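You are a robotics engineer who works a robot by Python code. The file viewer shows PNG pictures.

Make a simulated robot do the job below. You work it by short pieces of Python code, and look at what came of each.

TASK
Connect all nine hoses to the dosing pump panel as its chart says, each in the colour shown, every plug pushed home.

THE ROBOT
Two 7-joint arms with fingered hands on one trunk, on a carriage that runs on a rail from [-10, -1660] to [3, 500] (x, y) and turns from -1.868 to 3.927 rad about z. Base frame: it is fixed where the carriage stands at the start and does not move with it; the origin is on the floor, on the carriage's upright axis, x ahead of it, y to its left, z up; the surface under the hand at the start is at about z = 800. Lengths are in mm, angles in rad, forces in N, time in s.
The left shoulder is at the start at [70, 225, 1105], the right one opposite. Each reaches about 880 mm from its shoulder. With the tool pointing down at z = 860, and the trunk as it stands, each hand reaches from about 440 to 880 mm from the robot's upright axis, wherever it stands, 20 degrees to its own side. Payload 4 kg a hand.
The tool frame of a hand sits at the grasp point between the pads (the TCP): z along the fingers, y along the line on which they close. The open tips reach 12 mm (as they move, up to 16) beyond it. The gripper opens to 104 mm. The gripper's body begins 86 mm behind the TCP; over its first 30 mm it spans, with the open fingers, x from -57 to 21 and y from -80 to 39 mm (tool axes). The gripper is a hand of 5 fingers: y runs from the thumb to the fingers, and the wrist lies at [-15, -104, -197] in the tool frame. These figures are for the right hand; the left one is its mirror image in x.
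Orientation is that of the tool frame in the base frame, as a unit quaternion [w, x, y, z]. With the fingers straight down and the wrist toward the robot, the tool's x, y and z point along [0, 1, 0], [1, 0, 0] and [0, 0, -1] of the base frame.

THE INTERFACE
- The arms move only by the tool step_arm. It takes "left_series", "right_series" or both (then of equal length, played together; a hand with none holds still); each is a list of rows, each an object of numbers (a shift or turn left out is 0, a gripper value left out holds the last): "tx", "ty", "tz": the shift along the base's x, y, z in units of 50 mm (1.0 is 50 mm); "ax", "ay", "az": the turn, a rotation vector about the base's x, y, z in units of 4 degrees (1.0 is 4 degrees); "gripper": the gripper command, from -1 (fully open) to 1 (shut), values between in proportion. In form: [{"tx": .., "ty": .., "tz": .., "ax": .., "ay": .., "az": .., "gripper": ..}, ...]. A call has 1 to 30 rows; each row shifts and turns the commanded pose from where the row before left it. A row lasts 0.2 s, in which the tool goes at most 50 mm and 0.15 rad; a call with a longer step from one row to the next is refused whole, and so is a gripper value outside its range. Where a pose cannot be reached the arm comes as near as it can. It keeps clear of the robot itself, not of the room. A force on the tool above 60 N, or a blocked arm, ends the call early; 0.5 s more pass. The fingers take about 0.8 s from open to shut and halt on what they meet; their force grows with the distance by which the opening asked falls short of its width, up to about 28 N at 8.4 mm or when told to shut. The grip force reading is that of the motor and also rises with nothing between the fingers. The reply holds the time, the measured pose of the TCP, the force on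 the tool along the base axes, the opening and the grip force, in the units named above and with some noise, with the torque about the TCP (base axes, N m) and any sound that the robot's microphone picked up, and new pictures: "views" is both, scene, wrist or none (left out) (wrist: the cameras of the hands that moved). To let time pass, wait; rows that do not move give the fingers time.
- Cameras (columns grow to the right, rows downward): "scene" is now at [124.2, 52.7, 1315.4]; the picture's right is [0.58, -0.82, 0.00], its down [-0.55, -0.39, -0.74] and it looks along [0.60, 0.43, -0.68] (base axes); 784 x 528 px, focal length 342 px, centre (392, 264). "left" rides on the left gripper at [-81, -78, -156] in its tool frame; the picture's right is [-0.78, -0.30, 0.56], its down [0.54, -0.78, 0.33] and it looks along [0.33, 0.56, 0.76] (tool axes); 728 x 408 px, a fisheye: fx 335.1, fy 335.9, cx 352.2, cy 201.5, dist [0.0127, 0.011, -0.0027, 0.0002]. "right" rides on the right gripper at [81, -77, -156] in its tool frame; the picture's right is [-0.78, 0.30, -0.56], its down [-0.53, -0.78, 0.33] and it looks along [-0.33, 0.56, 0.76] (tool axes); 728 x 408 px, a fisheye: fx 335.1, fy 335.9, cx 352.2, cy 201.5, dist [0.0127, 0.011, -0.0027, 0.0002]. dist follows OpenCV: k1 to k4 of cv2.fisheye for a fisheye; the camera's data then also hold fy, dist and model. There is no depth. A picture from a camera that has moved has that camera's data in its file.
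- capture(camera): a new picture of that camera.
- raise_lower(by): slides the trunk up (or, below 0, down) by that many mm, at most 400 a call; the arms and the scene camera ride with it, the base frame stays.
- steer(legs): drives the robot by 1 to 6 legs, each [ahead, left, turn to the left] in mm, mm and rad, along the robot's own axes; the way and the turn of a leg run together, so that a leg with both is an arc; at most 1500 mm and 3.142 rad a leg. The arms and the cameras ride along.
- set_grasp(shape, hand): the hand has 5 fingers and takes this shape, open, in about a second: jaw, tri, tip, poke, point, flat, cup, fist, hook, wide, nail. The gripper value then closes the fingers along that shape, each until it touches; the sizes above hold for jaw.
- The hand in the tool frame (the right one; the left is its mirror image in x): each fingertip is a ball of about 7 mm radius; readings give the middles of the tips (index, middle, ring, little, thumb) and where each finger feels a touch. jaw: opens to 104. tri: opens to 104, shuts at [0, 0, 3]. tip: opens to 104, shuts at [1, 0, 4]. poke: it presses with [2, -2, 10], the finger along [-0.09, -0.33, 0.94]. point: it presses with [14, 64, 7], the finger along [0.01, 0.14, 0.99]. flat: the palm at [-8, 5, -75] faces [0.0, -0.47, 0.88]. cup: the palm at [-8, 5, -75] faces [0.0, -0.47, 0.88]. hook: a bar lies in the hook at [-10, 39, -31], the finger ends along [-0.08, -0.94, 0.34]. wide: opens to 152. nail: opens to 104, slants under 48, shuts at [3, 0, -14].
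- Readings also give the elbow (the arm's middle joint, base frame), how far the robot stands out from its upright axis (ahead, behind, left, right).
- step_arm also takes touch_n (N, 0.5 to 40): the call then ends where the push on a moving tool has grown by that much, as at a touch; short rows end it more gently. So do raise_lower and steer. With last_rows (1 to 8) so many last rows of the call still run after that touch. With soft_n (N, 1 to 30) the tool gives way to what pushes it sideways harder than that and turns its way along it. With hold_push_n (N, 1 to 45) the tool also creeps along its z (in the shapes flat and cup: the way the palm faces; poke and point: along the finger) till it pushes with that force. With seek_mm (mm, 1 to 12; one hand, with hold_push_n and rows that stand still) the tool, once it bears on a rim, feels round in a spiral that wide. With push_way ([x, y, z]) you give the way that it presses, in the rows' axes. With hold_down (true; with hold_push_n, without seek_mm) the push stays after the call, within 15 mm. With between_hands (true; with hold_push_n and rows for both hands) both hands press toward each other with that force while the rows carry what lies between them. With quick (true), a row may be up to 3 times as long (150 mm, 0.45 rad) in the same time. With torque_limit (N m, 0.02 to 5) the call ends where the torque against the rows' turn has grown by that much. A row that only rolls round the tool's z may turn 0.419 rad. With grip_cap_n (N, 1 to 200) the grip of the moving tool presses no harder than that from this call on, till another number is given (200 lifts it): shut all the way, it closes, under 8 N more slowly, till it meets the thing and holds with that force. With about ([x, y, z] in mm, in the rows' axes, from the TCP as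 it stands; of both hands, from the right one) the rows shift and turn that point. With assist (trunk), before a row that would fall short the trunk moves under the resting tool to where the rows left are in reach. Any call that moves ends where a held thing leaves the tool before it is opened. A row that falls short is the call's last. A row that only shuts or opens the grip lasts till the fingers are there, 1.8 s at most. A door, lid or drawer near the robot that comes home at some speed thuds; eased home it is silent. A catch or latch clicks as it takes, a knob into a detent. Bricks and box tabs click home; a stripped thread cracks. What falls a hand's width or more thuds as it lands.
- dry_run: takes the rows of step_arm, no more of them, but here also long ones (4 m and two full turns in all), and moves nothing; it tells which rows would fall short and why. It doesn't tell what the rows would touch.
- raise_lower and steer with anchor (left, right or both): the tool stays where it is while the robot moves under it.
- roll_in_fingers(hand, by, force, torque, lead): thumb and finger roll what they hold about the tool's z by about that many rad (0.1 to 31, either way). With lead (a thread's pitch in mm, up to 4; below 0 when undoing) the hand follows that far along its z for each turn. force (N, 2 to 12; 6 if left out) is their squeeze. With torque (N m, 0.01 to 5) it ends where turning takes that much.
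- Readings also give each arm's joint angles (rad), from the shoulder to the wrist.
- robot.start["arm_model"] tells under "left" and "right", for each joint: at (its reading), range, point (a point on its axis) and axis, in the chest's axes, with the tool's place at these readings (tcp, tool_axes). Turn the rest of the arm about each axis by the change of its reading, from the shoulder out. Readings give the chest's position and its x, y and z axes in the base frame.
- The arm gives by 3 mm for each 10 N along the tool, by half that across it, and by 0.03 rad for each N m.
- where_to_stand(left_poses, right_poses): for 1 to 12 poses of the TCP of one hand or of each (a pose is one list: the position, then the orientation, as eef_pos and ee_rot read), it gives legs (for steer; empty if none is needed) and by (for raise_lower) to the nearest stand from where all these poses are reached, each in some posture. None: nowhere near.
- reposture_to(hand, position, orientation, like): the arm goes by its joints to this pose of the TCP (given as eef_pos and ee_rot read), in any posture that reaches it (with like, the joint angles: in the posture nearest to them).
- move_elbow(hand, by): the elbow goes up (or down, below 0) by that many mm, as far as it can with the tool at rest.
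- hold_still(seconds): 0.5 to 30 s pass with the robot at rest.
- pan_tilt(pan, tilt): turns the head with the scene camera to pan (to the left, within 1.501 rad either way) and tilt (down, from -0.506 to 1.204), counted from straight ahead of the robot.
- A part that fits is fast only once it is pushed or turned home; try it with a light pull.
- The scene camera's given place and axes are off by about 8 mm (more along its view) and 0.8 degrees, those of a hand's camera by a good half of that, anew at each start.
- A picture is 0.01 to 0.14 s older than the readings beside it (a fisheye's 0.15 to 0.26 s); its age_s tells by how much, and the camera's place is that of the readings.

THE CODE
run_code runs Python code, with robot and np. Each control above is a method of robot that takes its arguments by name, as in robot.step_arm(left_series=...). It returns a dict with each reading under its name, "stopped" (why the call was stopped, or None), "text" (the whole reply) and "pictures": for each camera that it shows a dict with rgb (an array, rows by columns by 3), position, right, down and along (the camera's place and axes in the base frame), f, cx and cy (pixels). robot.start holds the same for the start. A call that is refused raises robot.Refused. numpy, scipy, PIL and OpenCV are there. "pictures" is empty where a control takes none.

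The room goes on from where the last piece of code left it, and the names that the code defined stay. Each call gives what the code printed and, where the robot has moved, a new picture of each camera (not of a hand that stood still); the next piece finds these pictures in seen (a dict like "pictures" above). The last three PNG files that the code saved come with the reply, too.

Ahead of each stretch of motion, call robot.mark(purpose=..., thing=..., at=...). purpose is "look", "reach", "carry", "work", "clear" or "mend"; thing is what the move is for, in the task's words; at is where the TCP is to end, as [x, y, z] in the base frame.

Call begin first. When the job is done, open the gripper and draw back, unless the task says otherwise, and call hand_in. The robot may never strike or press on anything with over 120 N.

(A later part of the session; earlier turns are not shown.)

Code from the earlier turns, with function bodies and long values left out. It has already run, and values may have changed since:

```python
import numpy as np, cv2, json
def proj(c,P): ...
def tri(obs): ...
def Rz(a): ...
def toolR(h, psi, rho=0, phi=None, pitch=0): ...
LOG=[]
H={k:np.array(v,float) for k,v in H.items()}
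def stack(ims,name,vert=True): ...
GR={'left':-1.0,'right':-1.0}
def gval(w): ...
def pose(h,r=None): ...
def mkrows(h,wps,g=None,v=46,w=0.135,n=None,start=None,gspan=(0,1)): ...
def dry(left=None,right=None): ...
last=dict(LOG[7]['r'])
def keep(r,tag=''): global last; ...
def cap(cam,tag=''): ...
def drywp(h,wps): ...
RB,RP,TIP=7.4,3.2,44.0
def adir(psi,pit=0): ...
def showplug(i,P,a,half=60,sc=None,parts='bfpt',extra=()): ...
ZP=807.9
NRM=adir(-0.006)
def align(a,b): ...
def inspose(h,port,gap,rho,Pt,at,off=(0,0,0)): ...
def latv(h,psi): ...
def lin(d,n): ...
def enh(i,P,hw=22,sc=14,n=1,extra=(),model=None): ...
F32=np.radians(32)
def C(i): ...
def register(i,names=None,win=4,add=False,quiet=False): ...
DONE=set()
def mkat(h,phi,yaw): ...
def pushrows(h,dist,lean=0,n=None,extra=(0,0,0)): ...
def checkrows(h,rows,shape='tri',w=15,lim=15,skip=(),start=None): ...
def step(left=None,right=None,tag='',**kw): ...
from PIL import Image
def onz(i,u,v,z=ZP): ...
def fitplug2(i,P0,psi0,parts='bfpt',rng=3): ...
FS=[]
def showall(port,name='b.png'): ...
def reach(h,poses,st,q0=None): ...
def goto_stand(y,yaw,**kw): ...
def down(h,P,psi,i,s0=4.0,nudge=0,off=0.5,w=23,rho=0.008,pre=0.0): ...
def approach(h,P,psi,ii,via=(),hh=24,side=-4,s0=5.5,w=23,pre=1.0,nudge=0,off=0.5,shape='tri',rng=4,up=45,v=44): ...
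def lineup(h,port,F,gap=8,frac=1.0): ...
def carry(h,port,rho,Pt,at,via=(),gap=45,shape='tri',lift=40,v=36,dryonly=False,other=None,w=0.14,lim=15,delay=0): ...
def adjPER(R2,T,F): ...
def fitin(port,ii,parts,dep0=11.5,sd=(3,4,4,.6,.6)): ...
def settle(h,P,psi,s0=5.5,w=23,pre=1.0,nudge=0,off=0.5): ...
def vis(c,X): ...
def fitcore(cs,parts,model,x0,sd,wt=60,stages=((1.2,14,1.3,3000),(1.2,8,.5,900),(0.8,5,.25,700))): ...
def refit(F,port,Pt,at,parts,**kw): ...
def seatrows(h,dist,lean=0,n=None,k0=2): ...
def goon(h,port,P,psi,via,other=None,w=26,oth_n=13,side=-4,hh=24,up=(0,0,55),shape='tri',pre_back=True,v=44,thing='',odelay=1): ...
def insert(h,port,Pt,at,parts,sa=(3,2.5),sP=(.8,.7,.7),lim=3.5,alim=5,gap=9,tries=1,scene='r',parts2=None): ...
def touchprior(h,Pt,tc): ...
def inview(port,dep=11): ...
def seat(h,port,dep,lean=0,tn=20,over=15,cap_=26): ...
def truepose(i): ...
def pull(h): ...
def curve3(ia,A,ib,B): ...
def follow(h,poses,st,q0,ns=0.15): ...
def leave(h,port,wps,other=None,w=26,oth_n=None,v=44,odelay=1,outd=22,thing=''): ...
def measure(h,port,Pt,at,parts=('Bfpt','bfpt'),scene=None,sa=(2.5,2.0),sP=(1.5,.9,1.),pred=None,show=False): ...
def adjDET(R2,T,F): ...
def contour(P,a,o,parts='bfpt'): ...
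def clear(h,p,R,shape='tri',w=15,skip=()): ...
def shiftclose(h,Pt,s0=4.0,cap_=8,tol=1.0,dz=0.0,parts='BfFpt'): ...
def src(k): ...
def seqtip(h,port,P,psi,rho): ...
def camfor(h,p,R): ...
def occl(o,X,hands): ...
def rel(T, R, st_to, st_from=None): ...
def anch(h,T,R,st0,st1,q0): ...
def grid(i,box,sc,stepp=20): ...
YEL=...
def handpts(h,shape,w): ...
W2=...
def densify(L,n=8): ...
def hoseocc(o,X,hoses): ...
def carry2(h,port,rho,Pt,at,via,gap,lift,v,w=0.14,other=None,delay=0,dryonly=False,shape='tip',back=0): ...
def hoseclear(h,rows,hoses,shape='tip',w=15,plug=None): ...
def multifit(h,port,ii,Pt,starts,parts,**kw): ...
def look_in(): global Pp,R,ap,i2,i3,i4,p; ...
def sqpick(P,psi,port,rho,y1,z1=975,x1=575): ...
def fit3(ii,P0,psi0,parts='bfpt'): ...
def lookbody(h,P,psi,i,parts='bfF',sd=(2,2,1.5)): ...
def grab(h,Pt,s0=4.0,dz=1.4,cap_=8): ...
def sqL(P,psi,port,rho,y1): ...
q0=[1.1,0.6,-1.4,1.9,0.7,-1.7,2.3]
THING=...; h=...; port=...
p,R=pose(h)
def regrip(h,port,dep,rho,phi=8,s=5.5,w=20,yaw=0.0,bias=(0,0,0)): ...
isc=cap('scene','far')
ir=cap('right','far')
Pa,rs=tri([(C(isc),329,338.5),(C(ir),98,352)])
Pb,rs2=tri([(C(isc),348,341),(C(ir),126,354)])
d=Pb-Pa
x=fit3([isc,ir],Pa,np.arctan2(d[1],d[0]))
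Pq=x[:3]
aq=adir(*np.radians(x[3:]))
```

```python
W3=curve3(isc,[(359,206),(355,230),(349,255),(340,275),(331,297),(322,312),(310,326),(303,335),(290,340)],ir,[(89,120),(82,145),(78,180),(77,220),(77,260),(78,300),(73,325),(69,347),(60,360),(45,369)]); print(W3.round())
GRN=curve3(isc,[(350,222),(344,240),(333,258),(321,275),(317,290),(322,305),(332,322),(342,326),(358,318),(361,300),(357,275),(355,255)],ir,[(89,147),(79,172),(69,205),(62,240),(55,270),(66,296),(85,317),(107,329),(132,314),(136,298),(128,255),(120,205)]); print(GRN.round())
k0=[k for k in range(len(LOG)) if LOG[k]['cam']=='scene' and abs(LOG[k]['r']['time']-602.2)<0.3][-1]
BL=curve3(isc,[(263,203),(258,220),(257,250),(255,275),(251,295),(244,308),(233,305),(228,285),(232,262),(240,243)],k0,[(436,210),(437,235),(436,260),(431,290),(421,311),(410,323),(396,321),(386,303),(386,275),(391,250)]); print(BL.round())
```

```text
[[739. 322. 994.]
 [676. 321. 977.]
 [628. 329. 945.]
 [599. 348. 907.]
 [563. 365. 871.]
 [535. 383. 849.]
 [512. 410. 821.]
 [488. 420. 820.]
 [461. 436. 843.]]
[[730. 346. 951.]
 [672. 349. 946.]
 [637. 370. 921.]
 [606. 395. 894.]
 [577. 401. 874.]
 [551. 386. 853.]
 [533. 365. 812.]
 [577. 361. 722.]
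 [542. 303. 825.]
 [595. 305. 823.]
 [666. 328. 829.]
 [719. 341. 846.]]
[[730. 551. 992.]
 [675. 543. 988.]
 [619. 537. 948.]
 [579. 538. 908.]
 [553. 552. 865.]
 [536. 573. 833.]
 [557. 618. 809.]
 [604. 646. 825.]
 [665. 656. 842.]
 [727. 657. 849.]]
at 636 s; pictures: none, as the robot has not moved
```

```python
W3=W3[:8]; GRN=np.delete(GRN,7,0); PtS=np.array([-3.0,-.9,6.2]); atS=mkat(h,29,-4)
def hc1(h,T,R,hoses,shape='tip',w=15):
    S=handpts(h,shape,w); Q=T+S[:,:3]@R.T; return [int((np.linalg.norm(Q[:,None]-densify(L)[None],axis=2).min(1)-S[:,3]-4).min()) for L in hoses]
W1=np.array([(728,417,995),(690,413,985),(662,402,955),(645,380,915),(640,350,870),(635,300,850),(632,240,855),(635,178,895),(650,157,928),(690,140,975),(728,135,986)],float)
for rho in (0.05,0.15,0.25,0.35):
    T,Ri=inspose(h,'SOF',12,rho,PtS,atS); Rh=Rz(0.12)@toolR(h,0,rho,np.radians(36)); Th=T+NRM*45
    print(rho,hc1(h,T,Ri,[BL,W1,GRN,W3]),hc1(h,Th,Rh,[BL,W1,GRN,W3]),{k:v for k,v in clear(h,Th,Rh,'tip',15).items() if v[0]<25})
rho=0.17; T,Ri=inspose(h,'SOF',10,rho,PtS,atS); X=[H['SOF']-NRM*d for d in (0,10,18,26,34,42,66)]; res=[]
for x_ in (450,480,510):
  for y_ in (120,160,200,240):
    for z_ in (960,1000,1040,1080):
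        Ts=np.array([x_,y_,z_],float); Rs=toolR('right',1.05,0,phi=F32); c_=camfor('right',Ts,Rs)
        o1=occl(c_['position'],X,[(h,T,Ri,'tip',15),('right',Ts,Rs,'tri',26)]); o2=hoseocc(c_['position'],X,[W1,W2,W3,GRN,BL]); hc=min(hc1('right',Ts,Rs,[W2,W3,YEL],'tri',26))
        res.append((min(min(o1[:4]),min(o2[:5])),Ts,round(np.linalg.norm(c_['position']-H['SOF'])),proj(c_,H['SOF']).round(),o1,o2,hc))
for r_ in sorted(res,key=lambda r:-r[0])[:8]: print(r_)
```

```text
0.05 [1, 29, 62, 67] [30, -6, 35, 43] {'panel': (5.0, 8)}
0.15 [1, 40, 79, 86] [25, 4, 52, 61] {'panel': (5.0, 8)}
0.25 [-7, 51, 93, 106] [18, 16, 69, 80] {'panel': (5.0, 8)}
0.35 [-16, 63, 105, 125] [7, 29, 85, 98] {'panel': (5.0, 8)}
(9, array([ 510.,  160., 1040.]), 604, array([ 83., 191.]), [20, 17, 12, 9, 3, -3, 6], [9, 13, 16, 19, 22, 26, 39], 78)
(7, array([450., 120., 960.]), 621, array([ 51., 135.]), [23, 17, 12, 7, 2, -1, 8], [10, 15, 19, 24, 28, 32, 38], 70)
(7, array([ 450.,  120., 1040.]), 662, array([ 74., 167.]), [21, 16, 12, 7, 1, -3, 8], [9, 14, 18, 22, 27, 31, 44], 113)
(7, array([ 450.,  120., 1080.]), 684, array([ 85., 181.]), [19, 15, 11, 7, 1, -4, 7], [12, 16, 19, 23, 26, 31, 44], 143)
(7, array([ 480.,  120., 1080.]), 667, array([ 81., 194.]), [22, 18, 13, 9, 3, -3, 6], [7, 11, 15, 18, 21, 25, 38], 128)
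(7, array([ 480.,  160., 1040.]), 621, array([ 87., 177.]), [17, 14, 10, 7, 1, -5, 8], [14, 18, 21, 24, 28, 32, 45], 90)
(7, array([ 510.,  160., 1080.]), 629, array([ 95., 205.]), [13, 11, 10, 7, 3, -3, 5], [12, 16, 19, 22, 25, 28, 39], 117)
(6, array([ 450.,  120., 1000.]), 640, array([ 63., 152.]), [22, 17, 12, 6, 1, -2, 8], [9, 15, 19, 23, 27, 32, 45], 86)
at 636 s; pictures: none, as the robot has not moved
```

```python
PHI=np.radians(28); P,psi=Pq.copy(),np.radians(x[3])
mid=(np.array([468,362,935.]),toolR(h,psi+0.05,0.1))
r=leave(h,'C',[(np.array([560,350,1035.]),toolR(h,-0.7,0.35,np.radians(22)),60),mid],w=23,thing='white hose plug in C')
if r is not None and not r['stopped']:
    keep(robot.set_grasp(shape='tip',hand='left')); GR['left']=-1.0
    THING='pink hose plug to SOFTENER'; port='SOF'
    Rg=toolR(h,psi); Tp=np.array([P[0],P[1],ZP+4+30])-adir(psi)*4-5*latv(h,psi)
    rows=mkrows(h,[(Tp+[-14,0,28],Rg,22),(Tp,Rg)],g=gval(24),gspan=(0,0.6),v=26); print(hoseclear(h,rows,[W3,GRN],w=24))
    if checkrows(h,rows,'tip',30,lim=25):
        robot.mark(purpose="reach",thing="pink hose plug",at=[float(P[0]),float(P[1]),813.])
        step(left=rows); ip=cap(h,'pre'); register(ip,win=6); ir=cap('right','pre'); register(ir,win=4)
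        x=fit3([ip,ir],P,psi); Pq=x[:3]; aq=adir(*np.radians(x[3:])); stack([showplug(ip,Pq,aq),enh(ir,Pq,40,7,model=(Pq,aq))],'a.png',False)
```

```text
rows 17 ['n/a'] near: {'panel': (-0.0, 0, 0)}
every row is in reach
left t 642.2 p [463.6, 363.7, 934.2] F [-0.5, 0.0, 0.9] T [0.0, -0.01, 0.01] w 25.6 gf 0.0 q [ 0.55  1.53 -1.22  2.24  0.49 -0.52  1.69] elb [223.1, 702.9, 1265.6] stop: None
    ["left joints allow a turn about the tool's z of: [0.349, -2.094]"]
[[79 65 46 26 11  3]
 [88 74 55 35 19 12]]
  rows 6 ['every row is in reach'] near: {}
left t 644.8 p [489.9, 366.8, 841.0] F [0.6, -0.8, 0.3] T [0.02, 0.01, 0.0] w 27.3 gf 0.1 q [ 0.46  1.35 -1.29  1.97 -0.05 -0.36  2.02] elb [245.4, 687.8, 1203.6] stop: None
    ["left joints allow a turn about the tool's z of: [6.283, -2.443]"]
  reg 370 left ['SOF'] shift [ 0.2  -0.72 -0.26] rot [0.05 0.46 0.23] rms 0.04
  reg 371 right ['2O', 'B'] shift [0.04 0.16 0.06] rot [ 0.06 -0.   -0.04] rms 0.06
[493.57 366.42 806.27 -93.01  -4.66] [0.4  0.64]
at 645 s; pictures: scene, left, a.png
```

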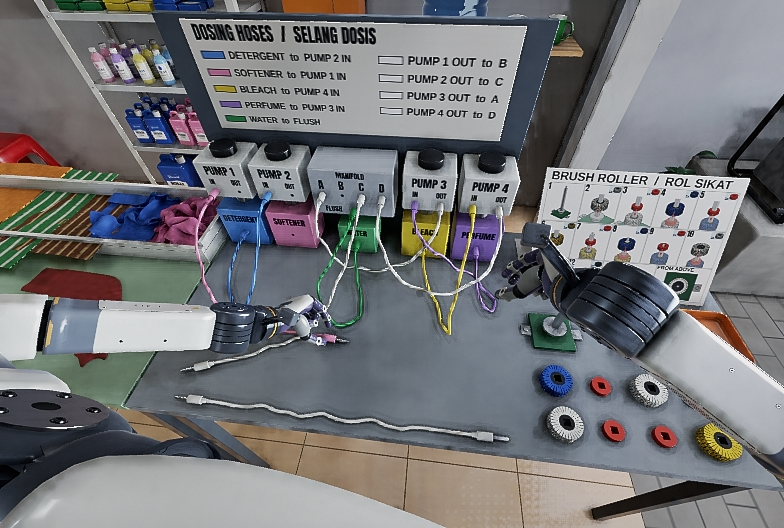

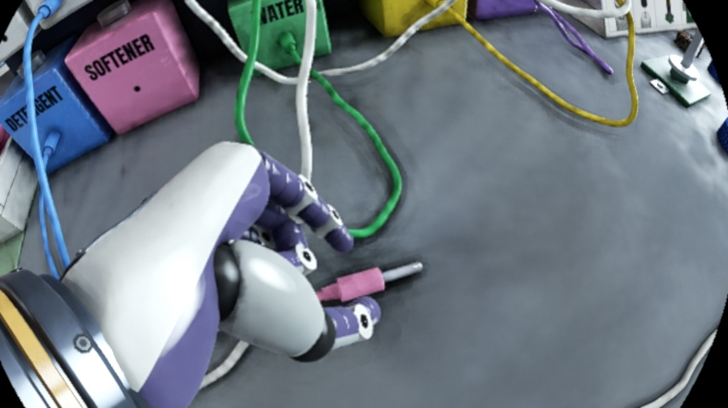

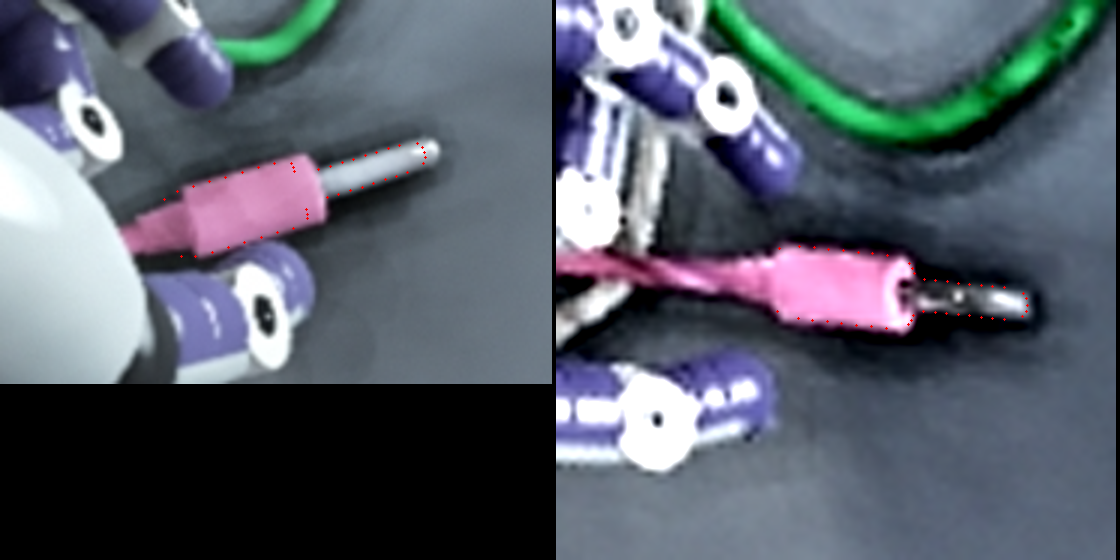

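```python
def lookpin(i,P,psi,z,pit,parts='bfFpt',sd=(2,2,2)):
    x,s=fitcore([C(i)],[parts],lambda x,j:(np.array([x[0],x[1],z]),adir(np.radians(x[2]),pit)),np.array([P[0],P[1],np.degrees(psi)]),np.array(sd,float),wt=80); P=np.array([x[0],x[1],z]); p,R=truepose(i); print('  plug',x,s,'in tool',R.T@(P-p)); return P,np.radians(x[2])
pit=np.radians(-4.5); P,psi=lookpin(ip,np.array([493.5,363,0]),np.radians(-92.5),809.2,pit); im0=showplug(ip,P,adir(psi,pit))
rho=0.17; sideR=(np.array([520,170,1030.]),toolR('right',1.05,0,phi=F32))
via=[(np.array([482,410,858.]),toolR(h,-1.15,0.12,np.radians(28)),25),(np.array([530,465,862.]),toolR(h,-0.4,0.17,np.radians(30)),40),(np.array([645,490,856.]),toolR(h,0.02,0.17,np.radians(29)),40)]
i0=down(h,P,psi,ip,s0=5.6,pre=0.5,off=0.3,w=23); register(i0,win=6); P,psi=lookpin(i0,P,psi,808.6,np.radians(-3),'BfFpt',(1.5,1.5,2)); p,R=truepose(i0); Pt=R.T@(P-p); print('s',Pt@mkat(h,31,0))
stack([im0,showplug(i0,P,adir(psi,np.radians(-3)))],'a.png',False)
rows=carry2(h,port,rho,PtS,atS,via,12,22,36,other=[sideR],delay=4,dryonly=True); print(hoseclear(h,rows,[BL,W1,GRN,W3],plug=(PtS,atS)))
T,Ri=inspose(h,port,12,rho,PtS,atS); drywp(h,[(v_[0],v_[1]) for v_ in via]+[(T,Ri),(T+NRM*25,Rz(0.1)@Ri),(T+NRM*58,Rz(0.14)@toolR(h,0,rho,np.radians(37)))])
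```

```text
plug [492.13 362.62 -93.27] [0.47] in tool [11.09  2.03 30.93]
left t 646.0 p [493.2, 368.9, 814.7] F [0.1, 0.6, -0.1] T [0.0, -0.03, 0.03] w 22.6 gf 0.0 q [ 0.42  1.29 -1.28  1.88 -0.09 -0.31  2.02] elb [248.7, 676.3, 1190.9] stop: None
    ["left joints allow a turn about the tool's z of: [5.76, -2.443]"]
left t 647.6 p [492.9, 369.0, 812.4] F [0.5, 0.4, 0.0] T [0.02, 0.02, 0.0] w 22.5 gf 0.1 q [ 0.42  1.29 -1.28  1.87 -0.09 -0.3   2.02] elb [249.2, 678.9, 1185.7] stop: stopped in row 5 (left hand): the force on the tool changed by as much as was asked; the commanded pose now lies on the row's line, as far along as the tool got
    ['left_touch: [[6.5, 18.6, 10.7], -, -, -, [5.3, -21.2, 10.9]]', "left joints allow a turn about the tool's z of: [5.76, -2.443]", "stopped in row 5 (left hand): the force on the tool changed by as much as was asked; the commanded pose now lies on the row's line, as far along as the tool got"]
  reg 372 left ['SOF'] shift [0.05 0.37 0.57] rot [ 0.2  -0.38 -0.01] rms 0.04
  plug [491.01 362.66 -95.13] [0.47] in tool [-3.42 -0.25  6.85]
s 6.457719830590388
  at entry {} home {'panel': (7.0, 0)}
['every row is in reach']
  rows 17 ['every row is in reach'] near: {}
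['every row is in reach']
[[ 99  96  92  91  88  85  77  65  52  39  24  10   0  -9 -14  -3   0]
 [101 105 113 122 130 123 115 108 102  98  94  94  76  62  50  46  40]
 [  4  11  23  36  37  28  18  15  20  29  44  44  46  57  69  76  80]
 [ -8   2   9  14  18  14   5  15  33  42  54  74  85  91  86  86  87]]
['every row is in reach']
at 648 s; pictures: scene, left, a.png
```

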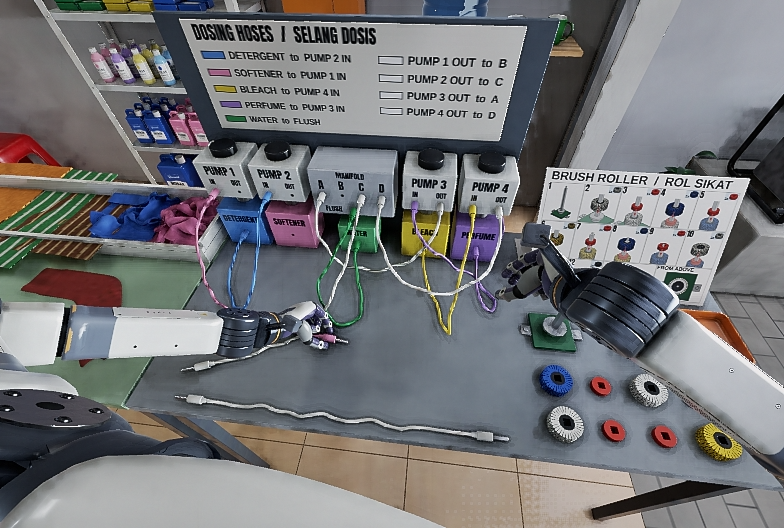

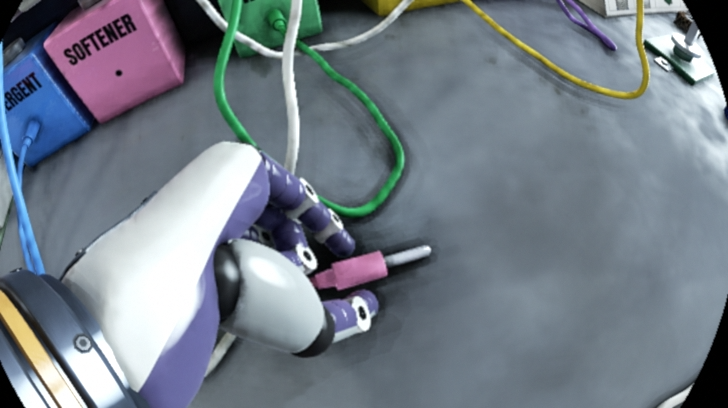

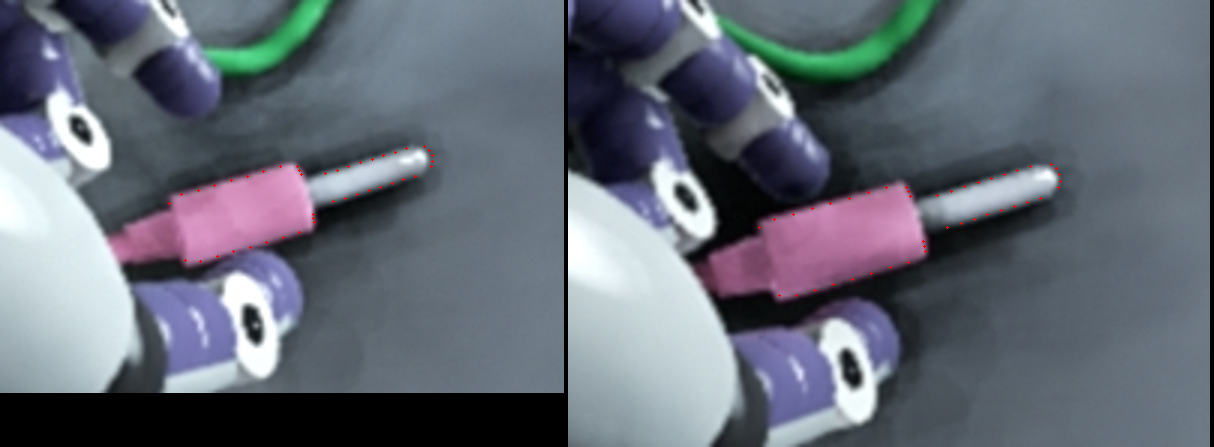

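```python
via=[(np.array([482,410,858.]),toolR(h,-1.15,0.12,np.radians(28)),25),(np.array([530,460,862.]),toolR(h,-0.4,0.17,np.radians(30)),40),(np.array([668,478,856.]),toolR(h,0.02,0.15,np.radians(29)),40)]
rows=carry2(h,port,rho,PtS,atS,via,12,22,38,other=[sideR],delay=4,dryonly=True); print(hoseclear(h,rows,[BL,W1],plug=(PtS,atS)))
p,R=pose(h); d=(R@mkat(h,28,0))*0.6; d[2]=-1.5
r=step(left=lin(d,1)+[dict(gripper=1.0)],grip_cap_n=9); tc=r['left_touch']; print(tc)
dep=None; FS.clear()
try:
    assert tc and tc[0] and tc[4]
    Pt=np.array([-3.0,-1.2,6.6]); at=mkat(h,28,-4)
    r=carry2(h,port,rho,Pt,at,via,12,22,38,other=[sideR],delay=4)
    ii=[cap(h,'m'),cap('right','m')]; register(ii[0],names=['SOF','2O'],win=7); register(ii[1],names=['SOF','2O','B'],win=2.5,quiet=True)
    F=multifit(h,port,ii,Pt,[(20,-5),(28,-5),(36,-5)],['BfFpt','qt'],sP=(1.3,.9,1.2),sa=(4,5),sb=0.8); FS.append(F)
finally: showall(port)
```

```text
at entry {} home {'panel': (7.0, 0)}
['every row is in reach']
  rows 17 ['every row is in reach'] near: {}
['every row is in reach']
[[ 99  96  92  91  89  86  79  68  56  44  30  17  12   4  -3  -2   0]
 [101 105 113 122 129 123 115 107 100  95  89  86  64  46  38  41  40]]
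left t 648.4 p [491.7, 368.3, 813.3] F [-0.7, 1.7, 6.3] T [-0.02, 0.12, 0.01] w 6.9 gf 3.9 q [ 0.42  1.28 -1.28  1.87 -0.08 -0.3   2.01] elb [249.4, 677.7, 1186.5] stop: None
    ['left_touch: [[1.7, 8.4, 7.0], -, -, -, [4.0, -15.0, 10.4]]', "left joints allow a turn about the tool's z of: [5.76, -2.443]"]
[[1.7, 8.4, 7.0], None, None, None, [4.0, -15.0, 10.4]]
left t 652.5 p [712.1, 527.5, 851.9] F [-0.5, -1.2, 0.0] T [-0.02, -0.03, -0.03] w 4.0 gf 4.2 q [ 0.72  0.87 -0.97  1.26  0.45 -1.34  2.51] elb [339.7, 583.1, 1118.3] stop: None
    ['left_touch: [[0.1, 5.9, 4.5], -, -, -, [0.1, -8.5, 4.4]]', "left joints allow a turn about the tool's z of: [1.745, -1.396]", "right joints allow a turn about the tool's z of: [1.396, -4.712]"]
right t 652.5 p [521.1, 170.3, 1029.5] F [0.1, 0.1, -0.5] T [0.02, -0.02, -0.01] w 24.4 gf 0.1 q [ 0.86  0.17 -1.19  1.93  0.21 -1.56  1.8 ] elb [259.6, -155.8, 1074.3] stop: None
    ['left_touch: [[0.1, 5.9, 4.5], -, -, -, [0.1, -8.5, 4.4]]', "left joints allow a turn about the tool's z of: [1.745, -1.396]", "right joints allow a turn about the tool's z of: [1.396, -4.712]"]
  reg 373 left ['SOF', '2O'] shift [-0.86 -0.62 -0.63] rot [-0.16 -0.18  0.1 ] rms 0.01
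  fit [-2.4  -1.83  7.29 24.02 -4.37 -0.67 -0.05 -0.65] sc [0.42 0.46]
  fit [-2.23 -1.66  6.37 27.97 -4.25  0.07  0.34  0.42] sc [0.4  0.47]
  fit [-2.11 -2.08  6.22 29.84 -1.96  0.75  0.34  0.92] sc [0.43 0.46]
  t 652.5 tip-hole [-10.19   1.03  -3.23] [ 1.78 -2.57]
at 653 s; pictures: scene, right, left, b.png
```

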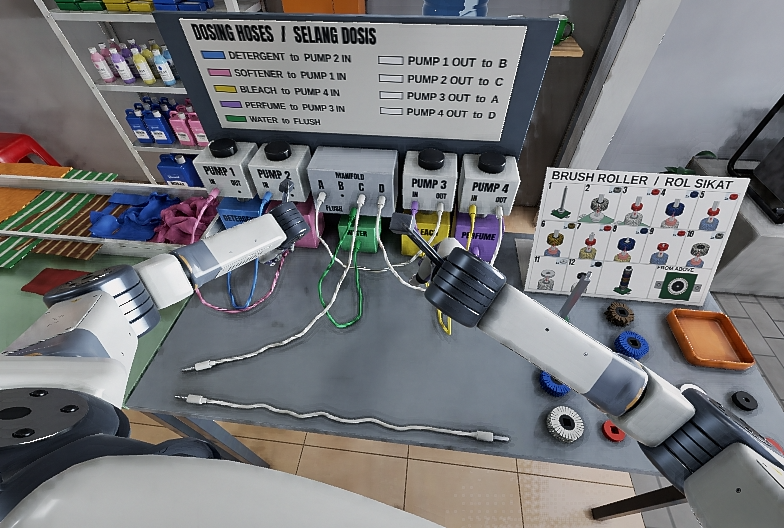

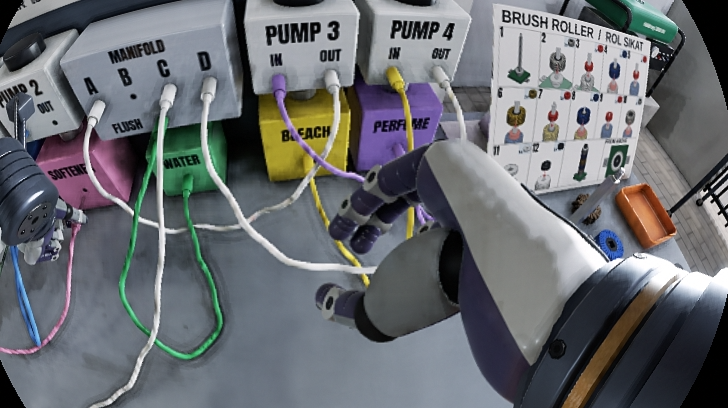

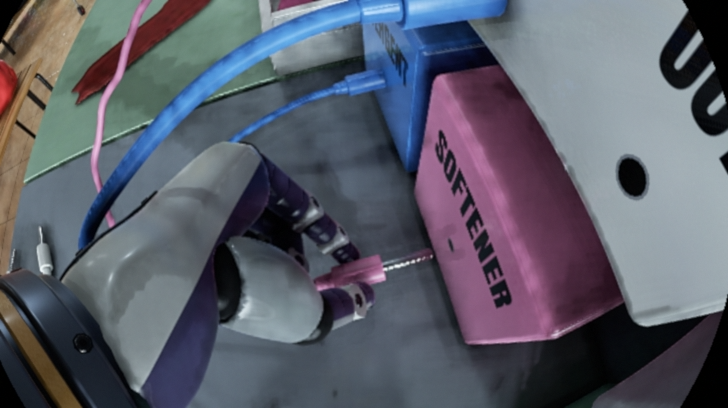

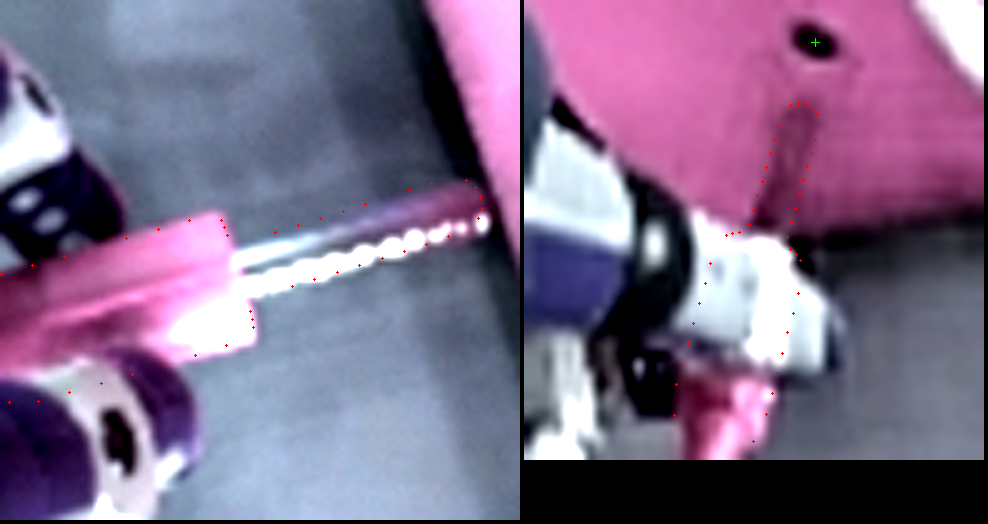

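```python
F=multifit(h,port,F['ii'],np.array([-2.3,-1.8,6.6]),[(25,-3.5),(29,-3)],['BfFpt','rpt'],sP=(1.,.7,.8),sa=(2.5,2.5),sb=0.6); FS.append(F)
t0=last['time']; dep=None
try:
    R2=align(F['a'],NRM)@F['R']; T=H[port]-NRM*5.5-R2@(F['Pt']+F['at']*TIP)
    robot.mark(purpose="work",thing="pink hose plug into SOFTENER",at=[756.,527.,854.])
    r=step(left=mkrows(h,[(T,R2)],v=10,w=0.08,start=(F['p'],F['R'])))
    ii=[cap(h,'m'),cap('right','m')]; ob=register(ii[0],names=['SOF','2O'],win=7); register(ii[1],names=['SOF','2O','B'],win=2.5,quiet=True)
    G=multifit(h,port,ii,F['Pt'],[(F['x'][3]-1,F['x'][4])],['BfFpt','rpt'],sP=(.7,.6,.7),sa=(2.5,2),sb=0.6); FS.append(G)
    dr=G['R']@((G['Pt']+G['at']*TIP)-(F['Pt']+F['at']*TIP))/(last['time']-t0); print('drift mm/s',dr)
    if G['sc'].min()>0.3 and np.abs(G['d'][1:]).max()<4.5:
        g=-G['d']@NRM; c=-G['d']-np.clip(dr*0.4,-1.5,1.5); c[0]=min(1.5,max(g-3,0)); p0,_=pose(h)
        r=step(left=lin(c,1)+lin(NRM*(g-c[0]+16),int((g-c[0]+16)/4)),touch_n=3.5); dep=(pose(h)[0]-p0)@NRM-g; print('depth',dep)
finally: showall(port)
```

```text
fit [-2.23 -1.76  6.32 27.89 -4.15  0.1   0.25  0.32] sc [0.4 0.5]
  fit [-2.23 -2.01  6.15 29.19 -2.5   0.28  0.21  0.48] sc [0.42 0.5 ]
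  t 652.5 tip-hole [-10.56   0.68  -3.01] [ 1.36 -1.83]
left t 653.5 p [716.6, 528.0, 853.1] F [-0.5, 0.4, -1.1] T [-0.02, 0.0, 0.0] w 4.0 gf 4.5 q [ 0.71  0.88 -0.96  1.27  0.43 -1.3   2.52] elb [336.7, 586.0, 1122.8] stop: None
    ['left_touch: [[-0.1, 6.6, 4.7], -, -, -, [-0.4, -8.9, 4.2]]', "left joints allow a turn about the tool's z of: [1.745, -1.571]"]
  reg 375 left ['SOF', '2O'] shift [-1.81 -0.18 -0.73] rot [ 0.73 -0.74  0.19] rms 0.09
  fit [-2.07 -2.27  6.28 28.16 -2.19  0.18  0.04  0.15] sc [0.45 0.38]
  t 653.5 tip-hole [-6.38  0.95 -0.41] [0.63 0.92]
drift mm/s [-0.07  0.07  0.6 ]
left t 655.9 p [736.5, 526.8, 852.7] F [-1.6, 0.2, 0.2] T [0.01, 0.0, -0.02] w 4.0 gf 6.7 q [ 0.75  0.83 -0.96  1.17  0.43 -1.27  2.48] elb [349.9, 568.3, 1123.2] stop: stopped in row 6 (left hand): the force on the tool changed by as much as was asked; the commanded pose now lies on the row's line, as far along as the tool got
    ['left_touch: [[-1.2, 5.9, 4.3], -, -, -, [0.0, -8.8, 4.2]]', "left joints allow a turn about the tool's z of: [1.745, -1.396]", "stopped in row 6 (left hand): the force on the tool changed by as much as was asked; the commanded pose now lies on the row's line, as far along as the tool got"]
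depth 13.523594135262382
at 656 s; pictures: scene, left, b.png
```

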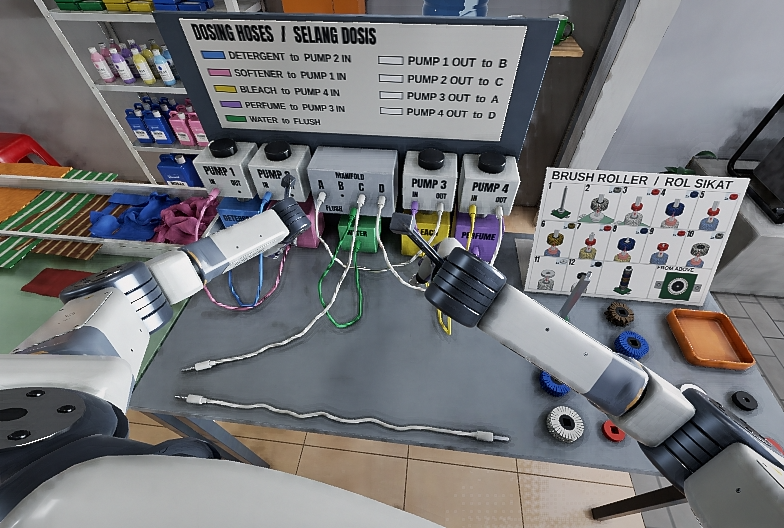

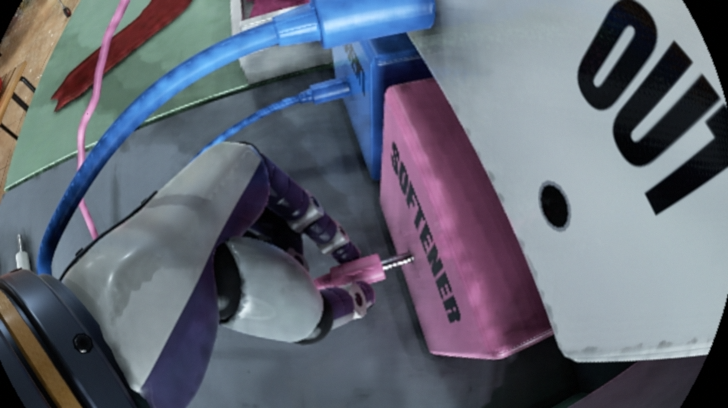

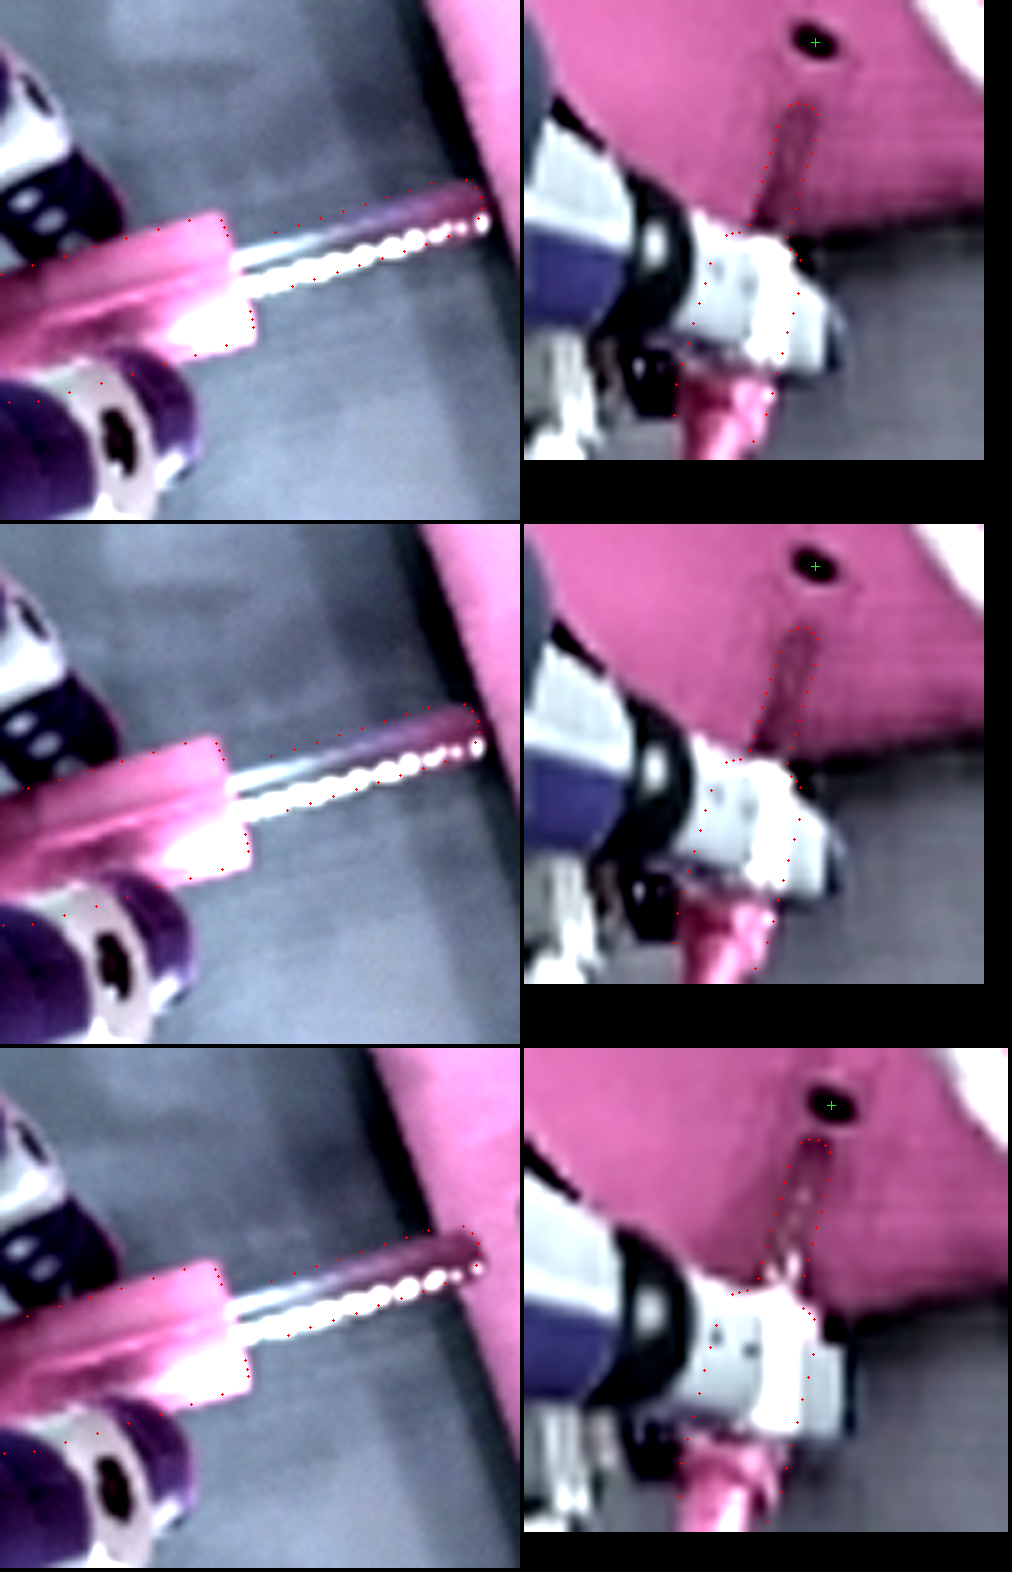

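```python
d=30-dep+16; rows=seatrows(h,d,7,n=int(np.ceil(d/4.9)),k0=0)
for k in range(3): rows[k]['az']+=0.33; rows[k]['ty']-=0.2/50
r=step(left=rows,touch_n=20,grip_cap_n=24); sn='snap' in r['text']; print(sn,r['left_fingertips'])
if sn: pf=pull(h)
i2=cap(h,'in'); register(i2,names=['2O'],win=8); Image.fromarray(enh(i2,H[port]-NRM*25,50,8,extra=[H[port]-NRM*d for d in (0,10,20,28,40)])).save('a.png')
```

```text
left t 658.1 p [758.4, 526.0, 854.1] F [-7.8, 0.6, 0.8] T [-0.01, 0.04, 0.11] w 3.7 gf 24.4 q [ 0.76  0.76 -0.94  1.07  0.31 -1.25  2.61] elb [356.0, 550.0, 1110.8] stop: stopped in row 7 (left hand): the force on the tool changed by as much as was asked; the commanded pose now lies on the row's line, as far along as the tool got
    ['left_touch: [[-0.7, 7.1, 5.0], -, -, -, [3.7, -6.4, 3.8]]', "left joints allow a turn about the tool's z of: [1.92, -1.396]", 'heard: snap', "stopped in row 7 (left hand): the force on the tool changed by as much as was asked; the commanded pose now lies on the row's line, as far along as the tool got"]
True [[-1.1, 11.4, 5.2], [7.8, -2.0, -57.7], [24.4, -4.2, -63.8], [36.0, -6.3, -69.6], [6.4, -11.9, 2.5]]
left t 659.6 p [755.6, 525.1, 853.9] F [6.8, 1.6, -0.6] T [0.02, -0.01, 0.09] w 3.0 gf 23.9 q [ 0.74  0.77 -0.94  1.11  0.3  -1.25  2.63] elb [353.2, 554.6, 1110.5] stop: None
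    ['left_mean force: [5.6, 0.8, -0.67]', 'left_touch: [[-1.1, 6.9, 4.7], -, -, -, [2.9, -6.8, 2.8]]', 'right_mean force: [-0.19, 0.05, 0.03]', "left joints allow a turn about the tool's z of: [1.92, -1.571]"]
  pull force 5.6
  reg 377 left ['2O'] shift [-0.29 -0.13 -0.25] rot [-0.02 -0.03  0.01] rms 0.00
at 660 s; pictures: scene, left, a.png
```

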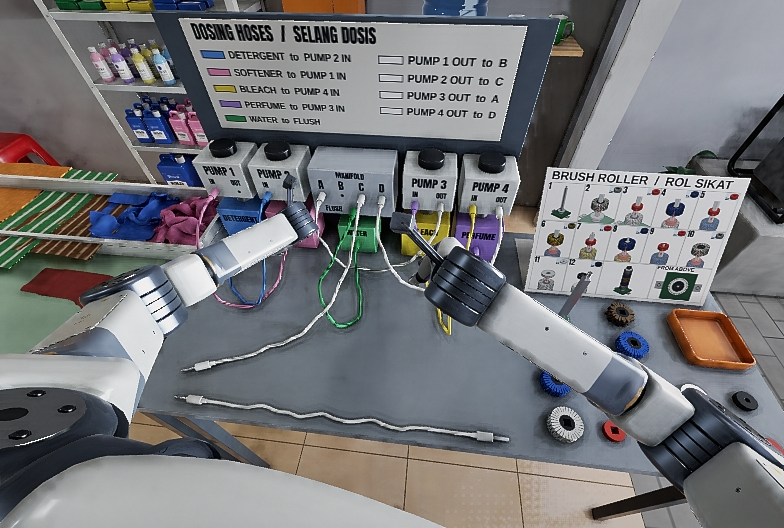

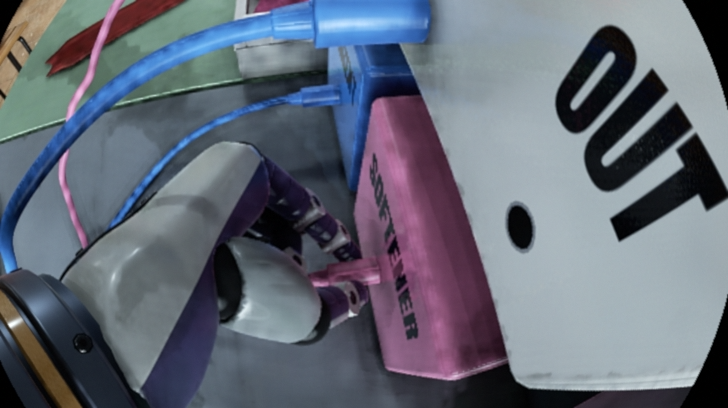

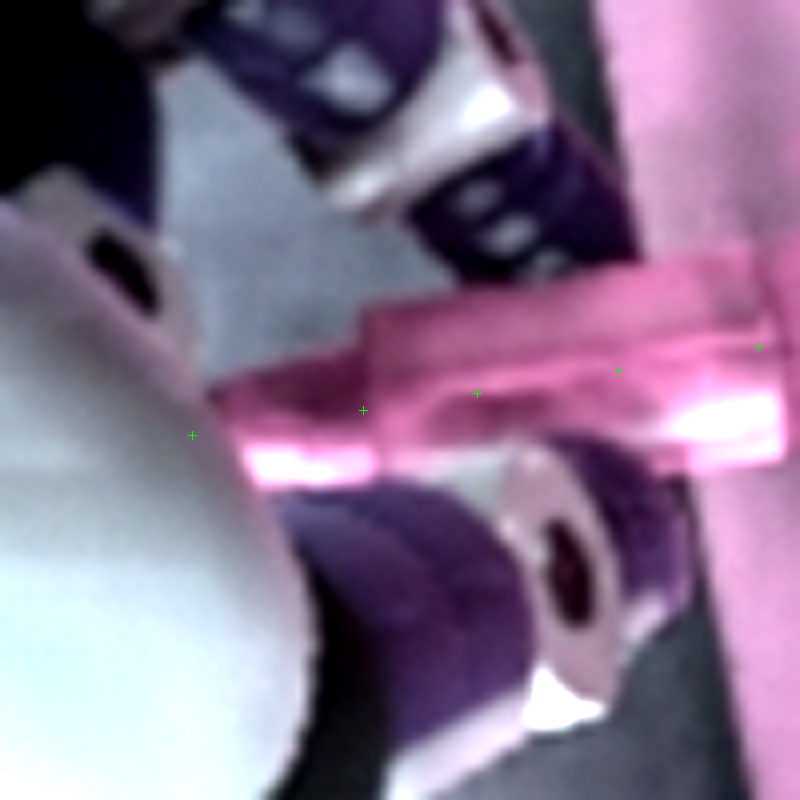

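```python
DONE.add('SOF'); isc=cap('scene','far'); register(isc,win=3)
Pa=onz(isc,201,366); Pb=onz(isc,181,370.5); psi=np.arctan2(*(Pb-Pa)[[1,0]]); P3,ps3,sc_=fitplug2(isc,Pa,psi,'bfpt',3); print(P3,np.degrees(ps3),sc_)
Pa=onz(isc,196,399.5); Pb=onz(isc,176,397); psi=np.arctan2(*(Pb-Pa)[[1,0]]); P4,ps4,sc_=fitplug2(isc,Pa,psi,'bfpt',3); print(P4,np.degrees(ps4),sc_)
p,R=pose(h); GR0=GR[h]; GR[h]=gval(25)
Lp=(np.array([505,420,1040.]),toolR(h,-1.15,0.1,F32))
wp=[(p+[-16,-4,16],R,10),(np.array([690,488,880.]),toolR(h,0.05,0.15,np.radians(33)),30),(np.array([585,468,925.]),toolR(h,-0.2,0.15,np.radians(32)),50),Lp]
rows=[dict(gripper=gval(25)),{}]+mkrows(h,wp,v=42); GR[h]=GR0
print(hoseclear(h,rows,[BL,W1,GRN,W3],w=25)); rr=mkrows('right',[(np.array([490,80,1045.]),pose('right')[1])],n=5); rr+=[{}]*(len(rows)-len(rr))
checkrows(h,rows,'tip',25,lim=12,skip=('SOF',),start=(p,R)); t=dry(left=rows,right=rr)['text']; print(t[:100])
h='right'; PHI=np.radians(4)
for st in ((497,0.3),(497,0.4),(470,0.4)):
    print(st,*[follow(h,s_,(*st,1290),q0)[0] for s_ in (sqpick(P3,ps3,'2O',.8,520),sqpick(P4,ps4,'1O',.8,630))])
h='left'
```

```text
reg 378 scene ['1O', 'B'] shift [ 0.18 -0.11  0.  ] rot [0.12 0.28 0.02] rms 0.04
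[399.88 617.9  807.9 ] 111.27474822777208 0.6372065636743013
[329.85 600.1  807.9 ] 86.95200438988175 0.539359397569542
[[ 24  24  17   0  -2   5   4  19  39  57  73  90 108 127 141 147]
 [  7   7  19  27  37  41  62  75  89 101 105 113 123 135 145 150]
 [ 56  56  63  70  65  60  51  54  68  83  99 110 123 138 149 155]
 [ 65  65  70  73  83  96  91  87  91  99 110 123 135 143 151 155]]
  rows 16 ['n/a'] near: {'panel': (5.0, 8, 0)}
every row is in reach
left fingertips at the last pose, as now bent (base frame): [[514.0, 421.0, 10
(497, 0.3) [0.47 0.53 0.32 0.35 0.47] [0.31 0.3  0.11 0.18 0.41]
(497, 0.4) [0.4  0.46 0.32 0.35 0.45] [0.3  0.3  0.07 0.11 0.34]
(470, 0.4) [0.46 0.5  0.29 0.32 0.42] [0.29 0.28 0.09 0.13 0.35]
at 660 s; pictures: scene
```

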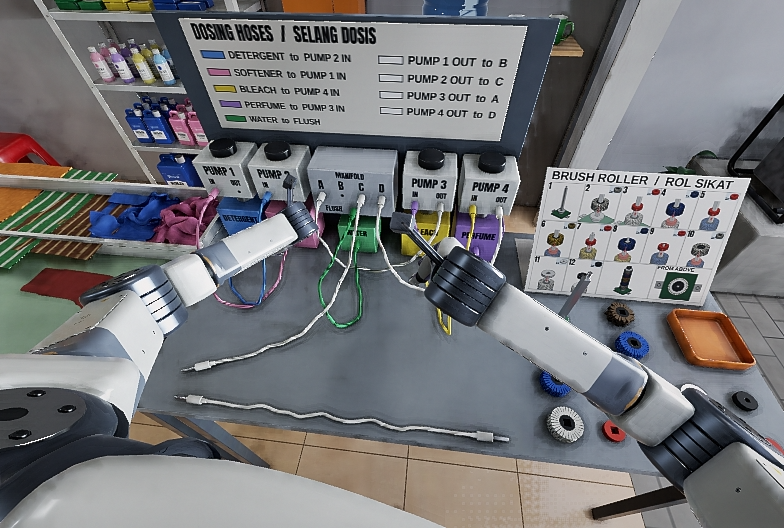

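```python
robot.mark(purpose="clear",thing="pink hose plug in SOFTENER",at=[505.,420.,1040.]); r=step(left=rows,right=rr)
if not r['stopped']:
    h='right'; THING='white hose plug to PUMP 2 OUT'; port='2O'; PHI=np.radians(4)
    robot.mark(purpose="reach",thing="free plug of the white hose from C",at=[401.,614.,812.])
    goto_stand(497,0.4); keep(robot.pan_tilt(pan=-0.35,tilt=0.85),'pt')
    isc=len(LOG)-1; register(isc,win=4); ir=cap('right','far'); register(ir,win=7); print(pose('right')[0],pose('left')[0])
    out=approach(h,P3,ps3,[isc],up=60,off=0.3,s0=4.2,rng=2)
    P,psi,Pt=out; print('s',Pt@mkat(h,4,0))
```

```text
left t 664.1 p [501.8, 421.6, 1040.6] F [-0.6, 0.0, 0.5] T [-0.01, 0.0, -0.01] w 24.0 gf 0.0 q [ 0.44  1.81 -0.89  2.37  0.64 -0.64  2.08] elb [186.2, 704.8, 1354.2] stop: None
    ["left joints allow a turn about the tool's z of: [6.283, -1.745]", "right joints allow a turn about the tool's z of: [1.222, -1.396]"]
right t 664.1 p [488.7, 80.4, 1046.5] F [-0.9, -0.1, 0.5] T [-0.01, 0.0, 0.01] w 24.4 gf 0.1 q [ 0.83  0.44 -1.09  2.16  0.32 -1.55  1.75] elb [216.1, -240.6, 1083.8] stop: None
    ["left joints allow a turn about the tool's z of: [6.283, -1.745]", "right joints allow a turn about the tool's z of: [1.222, -1.396]"]
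stand [-1.1, 496.8, 0.408] [2.1, 496.9, 1288.9] None
  reg 380 scene ['1O', '2O', 'B'] shift [ 0.02 -0.06 -0.07] rot [-0.05  0.08  0.09] rms 0.06
  reg 381 right ['1O', '2O', 'B'] shift [-0.28 -0.4  -0.41] rot [-0.33  0.01  0.35] rms 0.04
[ 449.9  712.9 1046.5] [ 256.1  993.2 1041.6]
  far fit [399.56 617.6  807.9 ] 110.66374219191462 0.6336046649896341
  rows 8 ['every row is in reach'] near: {}
right t 670.4 p [397.5, 612.5, 836.8] F [-0.1, -0.4, -0.2] T [0.01, -0.01, 0.0] w 24.0 gf 0.1 q [ 0.65  0.56 -1.48  2.05  0.06 -1.46  1.56] elb [386.7, 237.3, 1051.6] stop: None
    ["right joints allow a turn about the tool's z of: [1.396, -1.571]"]
  plug [399.29 618.74 807.9 ] psi 112.6 sc 0.42 in tool [ 2.48  4.78 28.81] bias [-1.15  0.39 -0.33]
right t 671.6 p [402.2, 613.7, 814.9] F [-0.1, 0.2, -0.1] T [-0.03, -0.06, 0.01] w 21.7 gf 0.1 q [ 0.64  0.56 -1.49  1.98  0.05 -1.37  1.55] elb [387.2, 234.8, 1049.7] stop: None
    ["right joints allow a turn about the tool's z of: [1.571, -1.571]"]
right t 673.0 p [401.8, 614.2, 811.9] F [-0.9, 0.3, 0.7] T [0.01, 0.01, -0.01] w 22.5 gf 0.1 q [ 0.64  0.56 -1.49  1.98  0.04 -1.37  1.54] elb [383.0, 238.3, 1048.7] stop: stopped in row 4 (right hand): the force on the tool changed by as much as was asked; the commanded pose now lies on the row's line, as far along as the tool got
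    ["right joints allow a turn about the tool's z of: [1.571, -1.571]", "stopped in row 4 (right hand): the force on the tool changed by as much as was asked; the commanded pose now lies on the row's line, as far along as the tool got"]
  plug [400.23 618.43 807.9 ] psi 113.6 sc 0.36 in tool [ 3.55 -0.02  5.56] bias [-0.01  0.61  1.29]
s 3.9304405649480403
at 673 s; pictures: scene, right, left, a.png
```

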